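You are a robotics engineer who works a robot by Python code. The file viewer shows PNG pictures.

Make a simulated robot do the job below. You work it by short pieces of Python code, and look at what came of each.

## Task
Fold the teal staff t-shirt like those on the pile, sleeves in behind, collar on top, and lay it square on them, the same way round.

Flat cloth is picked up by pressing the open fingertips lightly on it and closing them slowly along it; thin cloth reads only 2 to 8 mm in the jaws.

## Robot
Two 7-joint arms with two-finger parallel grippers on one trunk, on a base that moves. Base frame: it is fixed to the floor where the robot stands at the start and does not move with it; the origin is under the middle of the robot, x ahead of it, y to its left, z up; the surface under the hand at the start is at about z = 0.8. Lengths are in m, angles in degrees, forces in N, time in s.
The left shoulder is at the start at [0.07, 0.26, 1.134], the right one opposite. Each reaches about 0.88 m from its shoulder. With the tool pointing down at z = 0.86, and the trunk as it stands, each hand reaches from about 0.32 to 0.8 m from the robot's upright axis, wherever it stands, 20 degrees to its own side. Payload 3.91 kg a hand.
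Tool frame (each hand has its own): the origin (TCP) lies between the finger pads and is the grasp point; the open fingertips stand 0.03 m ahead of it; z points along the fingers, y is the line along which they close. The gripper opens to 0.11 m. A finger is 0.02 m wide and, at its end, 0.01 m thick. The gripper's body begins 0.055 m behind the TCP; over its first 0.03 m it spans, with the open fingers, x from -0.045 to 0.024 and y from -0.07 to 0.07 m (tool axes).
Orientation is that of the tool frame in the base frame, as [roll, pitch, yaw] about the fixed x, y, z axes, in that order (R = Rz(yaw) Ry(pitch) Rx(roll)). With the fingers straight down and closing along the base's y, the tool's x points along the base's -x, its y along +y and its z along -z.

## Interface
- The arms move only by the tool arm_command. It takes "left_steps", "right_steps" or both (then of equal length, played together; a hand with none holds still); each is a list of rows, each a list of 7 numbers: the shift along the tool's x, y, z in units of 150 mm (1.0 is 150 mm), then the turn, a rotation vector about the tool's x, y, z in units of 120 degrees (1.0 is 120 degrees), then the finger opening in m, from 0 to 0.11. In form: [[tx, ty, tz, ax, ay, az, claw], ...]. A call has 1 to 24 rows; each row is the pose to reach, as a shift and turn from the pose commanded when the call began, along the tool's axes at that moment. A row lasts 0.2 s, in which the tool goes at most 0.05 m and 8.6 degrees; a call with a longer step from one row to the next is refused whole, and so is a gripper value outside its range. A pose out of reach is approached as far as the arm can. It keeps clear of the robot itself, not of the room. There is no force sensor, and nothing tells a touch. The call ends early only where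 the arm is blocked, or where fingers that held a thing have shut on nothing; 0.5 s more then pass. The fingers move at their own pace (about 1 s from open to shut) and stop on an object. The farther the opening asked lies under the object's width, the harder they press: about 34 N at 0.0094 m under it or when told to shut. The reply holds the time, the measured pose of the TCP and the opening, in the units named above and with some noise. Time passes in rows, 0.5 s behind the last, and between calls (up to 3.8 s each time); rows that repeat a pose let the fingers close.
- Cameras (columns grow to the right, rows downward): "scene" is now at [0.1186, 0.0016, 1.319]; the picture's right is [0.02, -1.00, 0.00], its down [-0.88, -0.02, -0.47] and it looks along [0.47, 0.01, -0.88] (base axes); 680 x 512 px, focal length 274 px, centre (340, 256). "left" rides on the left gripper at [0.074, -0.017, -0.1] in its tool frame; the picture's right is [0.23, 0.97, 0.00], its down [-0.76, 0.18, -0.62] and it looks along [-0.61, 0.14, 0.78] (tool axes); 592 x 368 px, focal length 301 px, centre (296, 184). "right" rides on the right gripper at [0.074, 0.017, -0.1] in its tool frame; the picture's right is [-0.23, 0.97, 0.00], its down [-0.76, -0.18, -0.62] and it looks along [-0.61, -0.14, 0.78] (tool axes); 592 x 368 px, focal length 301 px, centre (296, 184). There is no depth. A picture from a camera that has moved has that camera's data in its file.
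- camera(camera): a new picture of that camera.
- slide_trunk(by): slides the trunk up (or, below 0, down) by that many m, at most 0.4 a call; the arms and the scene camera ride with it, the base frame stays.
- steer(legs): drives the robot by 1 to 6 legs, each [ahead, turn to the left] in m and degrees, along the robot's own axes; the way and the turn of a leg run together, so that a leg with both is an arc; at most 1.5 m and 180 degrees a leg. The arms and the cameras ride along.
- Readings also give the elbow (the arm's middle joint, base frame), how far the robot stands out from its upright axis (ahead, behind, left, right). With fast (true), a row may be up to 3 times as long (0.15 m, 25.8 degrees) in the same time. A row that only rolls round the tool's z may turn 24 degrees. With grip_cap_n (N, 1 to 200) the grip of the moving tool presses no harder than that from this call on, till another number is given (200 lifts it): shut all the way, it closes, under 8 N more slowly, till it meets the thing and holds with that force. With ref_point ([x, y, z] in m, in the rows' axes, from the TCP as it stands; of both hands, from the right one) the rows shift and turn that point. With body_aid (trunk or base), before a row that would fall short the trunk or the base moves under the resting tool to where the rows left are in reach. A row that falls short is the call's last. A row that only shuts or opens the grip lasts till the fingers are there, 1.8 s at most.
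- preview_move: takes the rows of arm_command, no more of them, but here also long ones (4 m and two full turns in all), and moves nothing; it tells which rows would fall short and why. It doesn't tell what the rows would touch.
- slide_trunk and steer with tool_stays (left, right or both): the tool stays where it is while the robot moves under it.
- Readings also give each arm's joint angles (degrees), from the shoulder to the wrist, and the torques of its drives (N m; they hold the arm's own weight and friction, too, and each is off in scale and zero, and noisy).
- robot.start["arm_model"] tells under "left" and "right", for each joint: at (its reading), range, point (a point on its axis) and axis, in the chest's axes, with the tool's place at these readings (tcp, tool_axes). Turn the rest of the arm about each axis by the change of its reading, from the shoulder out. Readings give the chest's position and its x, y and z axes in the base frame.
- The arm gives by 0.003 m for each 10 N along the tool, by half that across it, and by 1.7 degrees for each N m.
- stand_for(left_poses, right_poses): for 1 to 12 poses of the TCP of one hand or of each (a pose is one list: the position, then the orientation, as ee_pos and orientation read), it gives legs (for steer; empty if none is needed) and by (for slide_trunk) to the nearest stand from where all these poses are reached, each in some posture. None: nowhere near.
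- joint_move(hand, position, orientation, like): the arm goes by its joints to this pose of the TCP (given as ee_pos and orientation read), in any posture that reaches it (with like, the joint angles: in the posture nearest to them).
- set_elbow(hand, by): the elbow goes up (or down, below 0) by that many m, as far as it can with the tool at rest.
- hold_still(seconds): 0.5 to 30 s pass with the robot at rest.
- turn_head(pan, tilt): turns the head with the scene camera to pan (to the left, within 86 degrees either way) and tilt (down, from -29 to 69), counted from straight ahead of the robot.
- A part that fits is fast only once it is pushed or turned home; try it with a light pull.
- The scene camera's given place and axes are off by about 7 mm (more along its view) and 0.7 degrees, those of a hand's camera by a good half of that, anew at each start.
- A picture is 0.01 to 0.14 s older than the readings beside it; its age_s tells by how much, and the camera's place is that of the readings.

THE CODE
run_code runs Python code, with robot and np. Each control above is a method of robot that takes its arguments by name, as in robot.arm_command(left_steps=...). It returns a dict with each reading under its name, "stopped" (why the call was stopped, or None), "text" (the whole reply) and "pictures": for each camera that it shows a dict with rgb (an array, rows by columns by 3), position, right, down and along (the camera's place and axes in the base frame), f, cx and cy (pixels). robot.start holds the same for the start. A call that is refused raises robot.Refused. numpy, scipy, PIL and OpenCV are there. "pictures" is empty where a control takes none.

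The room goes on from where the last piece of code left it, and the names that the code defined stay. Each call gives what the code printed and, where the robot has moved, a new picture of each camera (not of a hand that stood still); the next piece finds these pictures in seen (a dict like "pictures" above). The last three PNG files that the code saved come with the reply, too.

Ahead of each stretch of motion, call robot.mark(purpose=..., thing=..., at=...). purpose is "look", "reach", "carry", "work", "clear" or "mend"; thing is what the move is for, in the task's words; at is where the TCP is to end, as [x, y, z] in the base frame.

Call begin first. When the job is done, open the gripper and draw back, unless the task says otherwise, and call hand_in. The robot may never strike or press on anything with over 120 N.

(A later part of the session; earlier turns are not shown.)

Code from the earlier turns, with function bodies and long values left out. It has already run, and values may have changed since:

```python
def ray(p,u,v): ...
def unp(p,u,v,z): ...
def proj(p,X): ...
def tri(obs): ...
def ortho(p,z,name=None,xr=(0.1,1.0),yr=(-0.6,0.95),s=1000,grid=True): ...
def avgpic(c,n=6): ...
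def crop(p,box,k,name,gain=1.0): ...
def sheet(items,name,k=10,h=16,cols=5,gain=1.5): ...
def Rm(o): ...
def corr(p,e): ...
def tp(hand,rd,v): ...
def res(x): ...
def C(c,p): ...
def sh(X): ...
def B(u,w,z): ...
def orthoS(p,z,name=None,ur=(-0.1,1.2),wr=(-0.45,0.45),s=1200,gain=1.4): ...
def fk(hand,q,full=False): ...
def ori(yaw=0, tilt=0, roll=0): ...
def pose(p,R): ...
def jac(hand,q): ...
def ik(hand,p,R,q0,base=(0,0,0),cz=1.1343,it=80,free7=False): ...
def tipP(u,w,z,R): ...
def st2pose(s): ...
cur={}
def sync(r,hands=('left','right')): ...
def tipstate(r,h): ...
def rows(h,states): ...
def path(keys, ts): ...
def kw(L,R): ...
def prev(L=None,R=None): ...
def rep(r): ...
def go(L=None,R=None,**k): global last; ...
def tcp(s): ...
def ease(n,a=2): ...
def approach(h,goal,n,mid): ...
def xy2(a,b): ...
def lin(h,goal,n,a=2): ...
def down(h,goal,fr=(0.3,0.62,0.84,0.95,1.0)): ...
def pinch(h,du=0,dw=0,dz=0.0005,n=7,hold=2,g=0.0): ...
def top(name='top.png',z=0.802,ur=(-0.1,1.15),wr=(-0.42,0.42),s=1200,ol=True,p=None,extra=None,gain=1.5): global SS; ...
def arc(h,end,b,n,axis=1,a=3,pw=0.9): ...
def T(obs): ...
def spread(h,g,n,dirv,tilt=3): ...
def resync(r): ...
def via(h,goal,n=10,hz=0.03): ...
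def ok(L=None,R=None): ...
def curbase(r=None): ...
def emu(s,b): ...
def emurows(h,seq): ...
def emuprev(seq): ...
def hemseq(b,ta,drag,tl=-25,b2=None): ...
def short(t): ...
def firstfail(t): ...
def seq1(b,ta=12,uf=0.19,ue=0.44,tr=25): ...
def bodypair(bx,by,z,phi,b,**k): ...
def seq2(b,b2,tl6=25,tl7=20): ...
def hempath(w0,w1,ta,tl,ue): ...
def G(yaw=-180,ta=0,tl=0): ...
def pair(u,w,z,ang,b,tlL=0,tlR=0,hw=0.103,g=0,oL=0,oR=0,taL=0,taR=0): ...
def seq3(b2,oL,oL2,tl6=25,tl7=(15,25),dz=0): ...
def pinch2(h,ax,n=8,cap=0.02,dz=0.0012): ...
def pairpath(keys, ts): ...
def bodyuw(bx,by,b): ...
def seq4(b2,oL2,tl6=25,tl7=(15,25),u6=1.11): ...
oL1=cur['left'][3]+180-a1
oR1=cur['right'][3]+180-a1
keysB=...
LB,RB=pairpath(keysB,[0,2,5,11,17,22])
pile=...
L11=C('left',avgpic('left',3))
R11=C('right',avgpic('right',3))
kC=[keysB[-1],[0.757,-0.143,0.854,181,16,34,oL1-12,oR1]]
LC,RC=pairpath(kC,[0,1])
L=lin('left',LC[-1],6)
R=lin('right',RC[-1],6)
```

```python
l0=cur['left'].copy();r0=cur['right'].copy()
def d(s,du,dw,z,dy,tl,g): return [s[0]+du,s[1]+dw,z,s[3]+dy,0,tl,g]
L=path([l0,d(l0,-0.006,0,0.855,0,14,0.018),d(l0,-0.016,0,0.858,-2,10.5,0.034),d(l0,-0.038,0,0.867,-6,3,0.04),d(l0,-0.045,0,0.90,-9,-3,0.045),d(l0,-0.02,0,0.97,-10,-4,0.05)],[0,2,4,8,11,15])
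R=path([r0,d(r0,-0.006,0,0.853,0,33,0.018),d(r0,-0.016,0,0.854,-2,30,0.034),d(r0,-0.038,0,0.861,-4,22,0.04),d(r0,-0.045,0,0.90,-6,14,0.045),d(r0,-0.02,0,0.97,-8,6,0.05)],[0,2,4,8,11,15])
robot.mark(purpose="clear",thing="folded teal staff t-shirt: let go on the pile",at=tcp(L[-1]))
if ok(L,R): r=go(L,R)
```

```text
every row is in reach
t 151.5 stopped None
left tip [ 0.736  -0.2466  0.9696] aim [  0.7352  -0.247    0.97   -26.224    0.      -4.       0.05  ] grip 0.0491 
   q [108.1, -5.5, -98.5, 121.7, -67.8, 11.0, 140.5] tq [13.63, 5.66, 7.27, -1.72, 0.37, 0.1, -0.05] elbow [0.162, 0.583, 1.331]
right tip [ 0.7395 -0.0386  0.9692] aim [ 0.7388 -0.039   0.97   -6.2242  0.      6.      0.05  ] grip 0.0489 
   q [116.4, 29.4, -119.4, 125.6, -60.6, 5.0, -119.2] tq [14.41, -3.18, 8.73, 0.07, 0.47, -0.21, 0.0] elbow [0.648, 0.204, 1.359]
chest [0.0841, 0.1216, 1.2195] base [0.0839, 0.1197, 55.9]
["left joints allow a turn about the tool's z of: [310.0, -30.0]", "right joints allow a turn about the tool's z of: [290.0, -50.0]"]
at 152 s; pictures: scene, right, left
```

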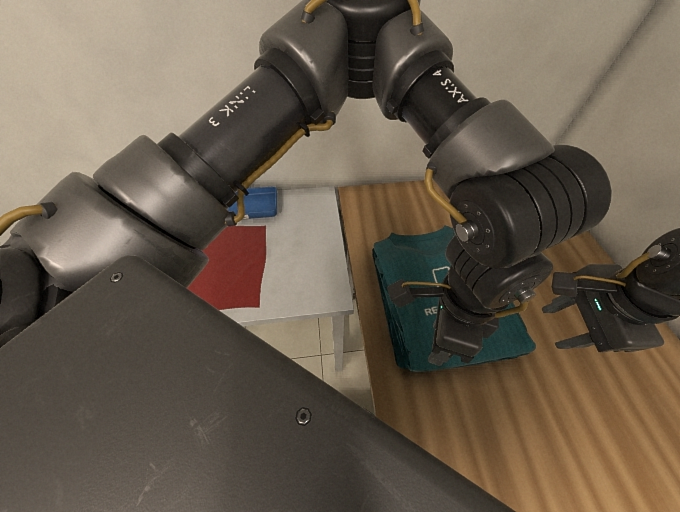

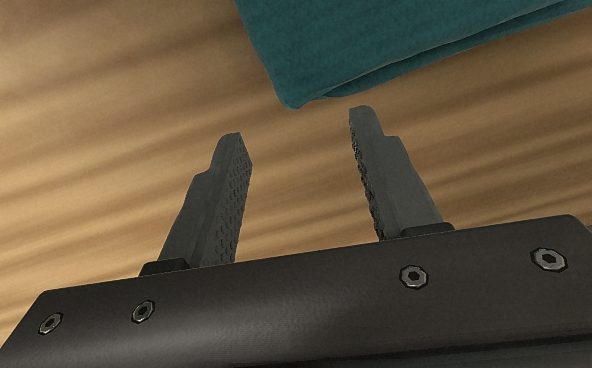

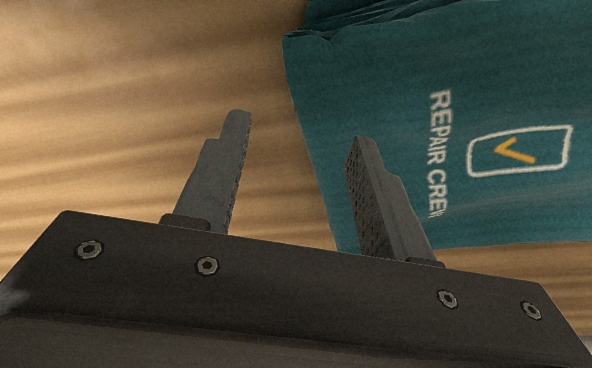

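```python
b=curbase()
ul,wl=bodyuw(0.40,0.24,b);ur_,wr_=bodyuw(0.36,-0.33,b)
el=[ul,wl,1.05,-45,0,0,0.08];er=[ur_,wr_,1.05,-20,0,0,0.08]
L=lin('left',el,10);R=lin('right',er,10)
robot.mark(purpose="clear",thing="folded teal staff t-shirt: draw back from the pile",at=tcp(el))
if ok(L,R):
    r=go(L,R)
    top(ur=(0.6,1.25),wr=(-0.36,0.12),s=2000,ol=False,z=0.838,extra=[pile],gain=1.8)
    crop(SS,(355,205,555,385),7,'c1.png',2.0)
```

```text
every row is in reach
t 154.8 stopped None
left tip [ 0.9657 -0.4091  1.0493] aim [  0.9648  -0.41     1.05   -45.       0.       0.       0.08  ] grip 0.0783 
   q [126.4, 37.1, -111.7, 133.5, -71.1, 21.5, 87.9] tq [12.18, -5.62, 6.27, -3.51, 0.03, 0.21, -0.03] elbow [-0.116, 0.658, 1.4]
right tip [0.5817 0.0125 1.0492] aim [  0.5804   0.0128   1.05   -20.       0.       0.       0.08  ] grip 0.0788 
   q [137.7, 51.5, -124.0, 140.8, -71.6, 22.0, -114.4] tq [10.14, -9.52, 7.47, -1.39, 0.28, -0.14, -0.05] elbow [0.674, 0.031, 1.397]
chest [0.0839, 0.1216, 1.2196] base [0.0839, 0.1197, 55.9]
["left joints allow a turn about the tool's z of: [260.0, -80.0]", "right joints allow a turn about the tool's z of: [280.0, -50.0]"]
at 155 s; pictures: scene, right, left, top.png, c1.png
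```

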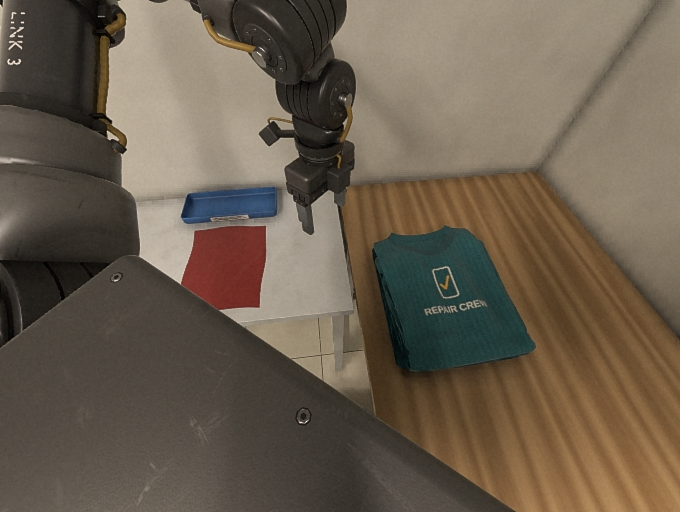

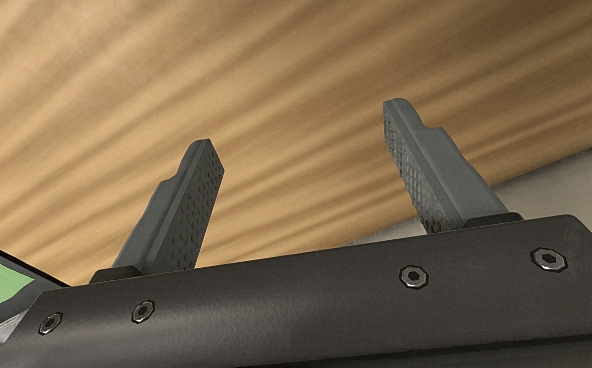

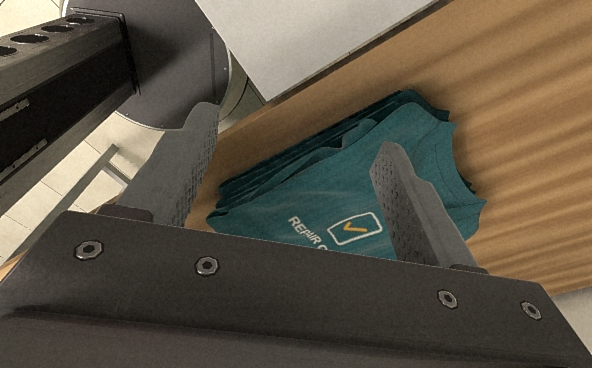

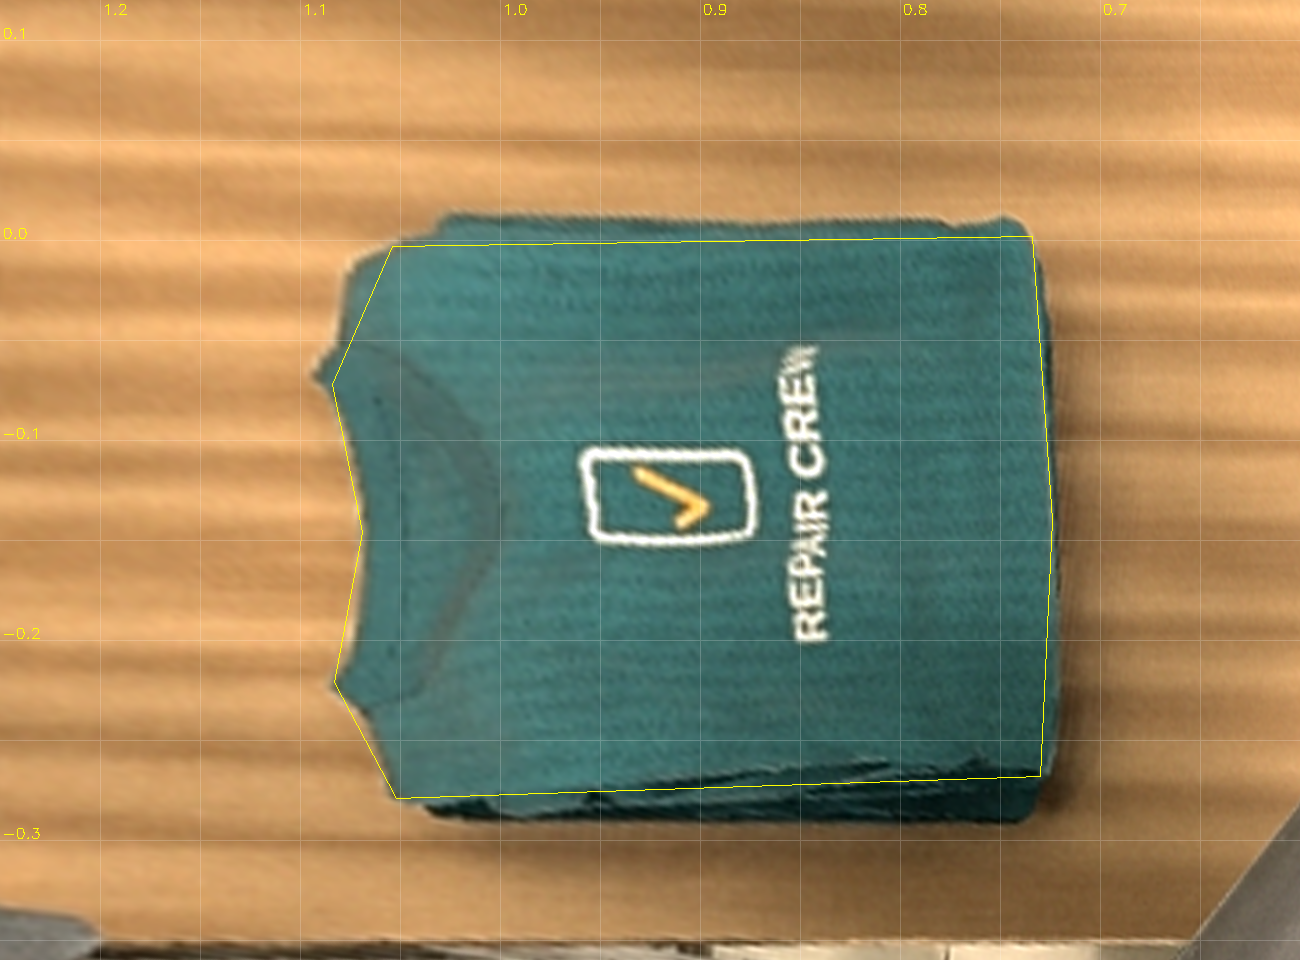

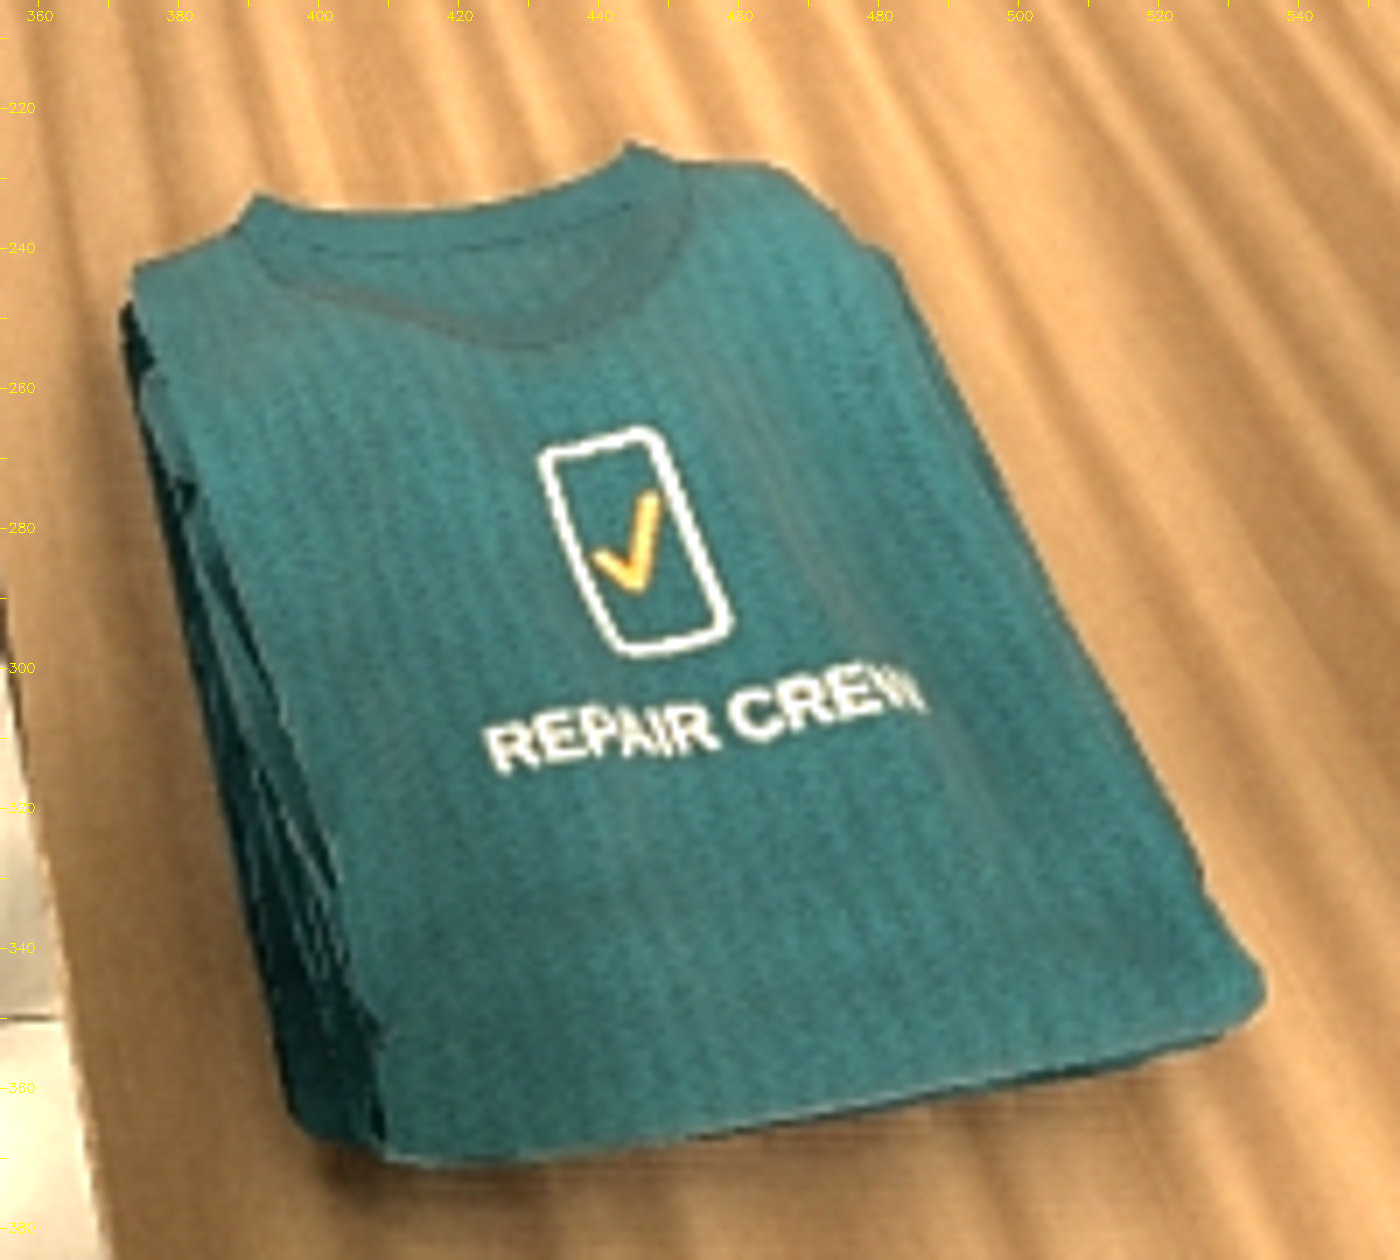

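```python
L12=C('left',avgpic('left',4))
crop(L12,(195,75,505,275),5,'c2.png',2.0)
print('tick',T([(L12,344,231),(SS,445.3,289)]),'R',T([(L12,290,220),(SS,425,312)]),'collar tip',T([(L12,486,199),(SS,444.5,225)]),T([(L12,457,123),(SS,391,232.5)]))
```

```text
tick (array([ 0.8865, -0.1428,  0.8592]), [array([-0.8, -0.7]), array([ 0.5, -0.5])]) R (array([ 0.8328, -0.2103,  0.866 ]), [array([0.1, 0.1]), array([-0.1,  0.1])]) collar tip (array([ 1.0919, -0.0689,  0.8385]), [array([0.4, 0.2]), array([-0.1,  0.2])]) (array([ 1.0832, -0.2239,  0.8397]), [array([-0.8, -0.5]), array([ 0.3, -0.3])])
at 155 s; pictures: c2.png
```

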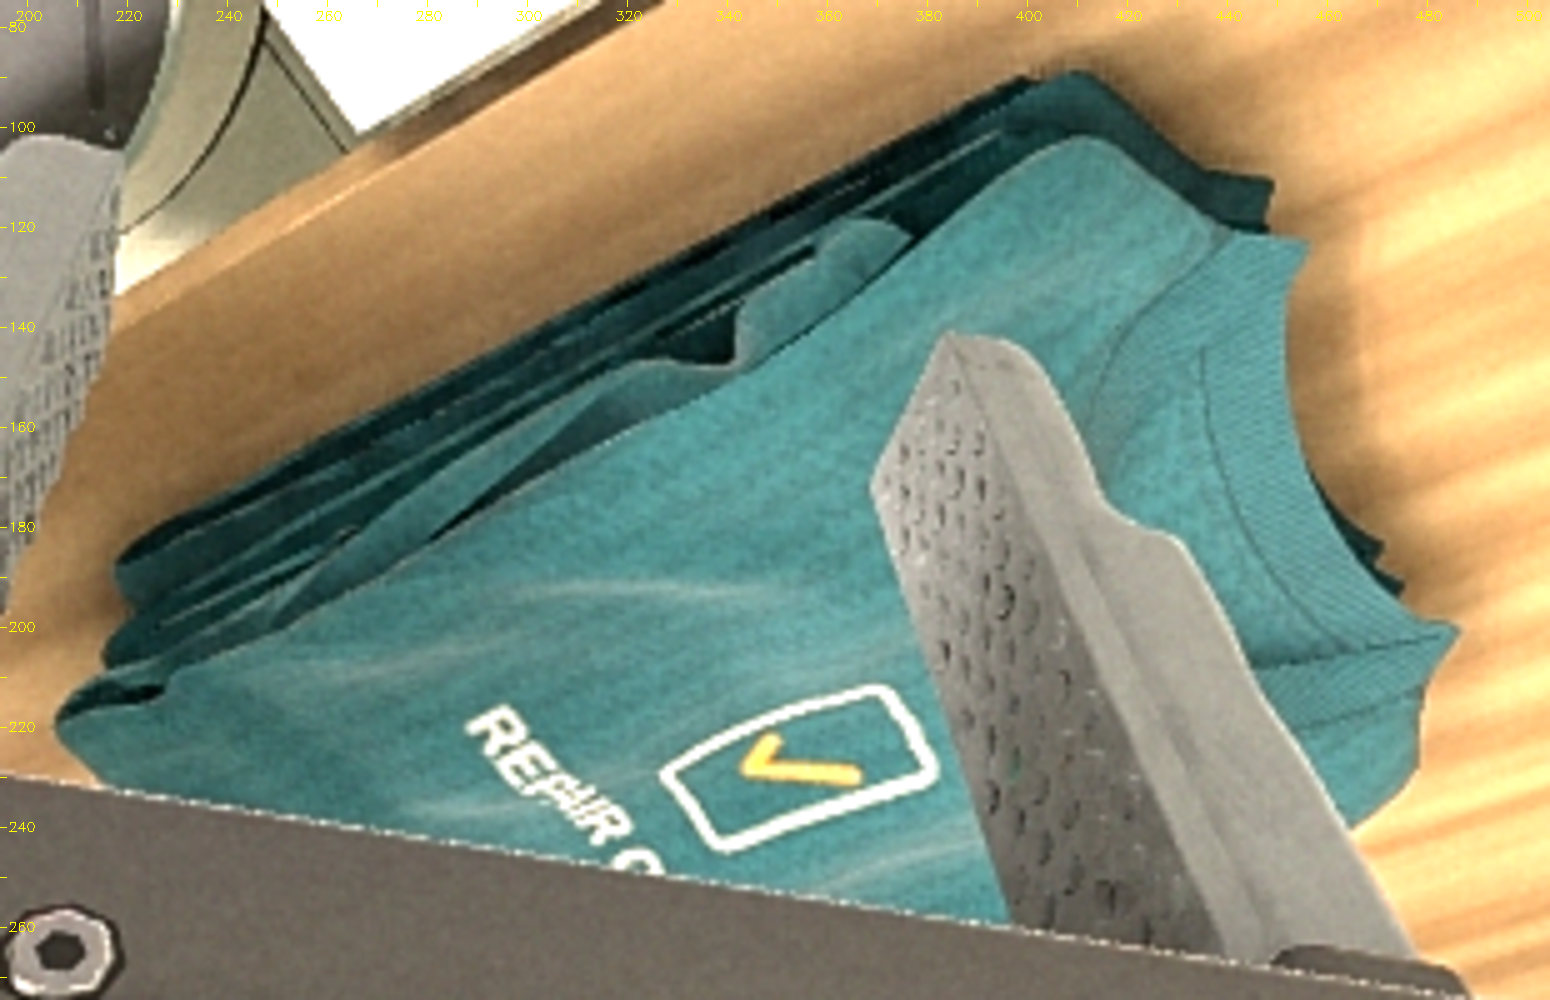

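Request:
hand_in()

```text
Handed in.
```

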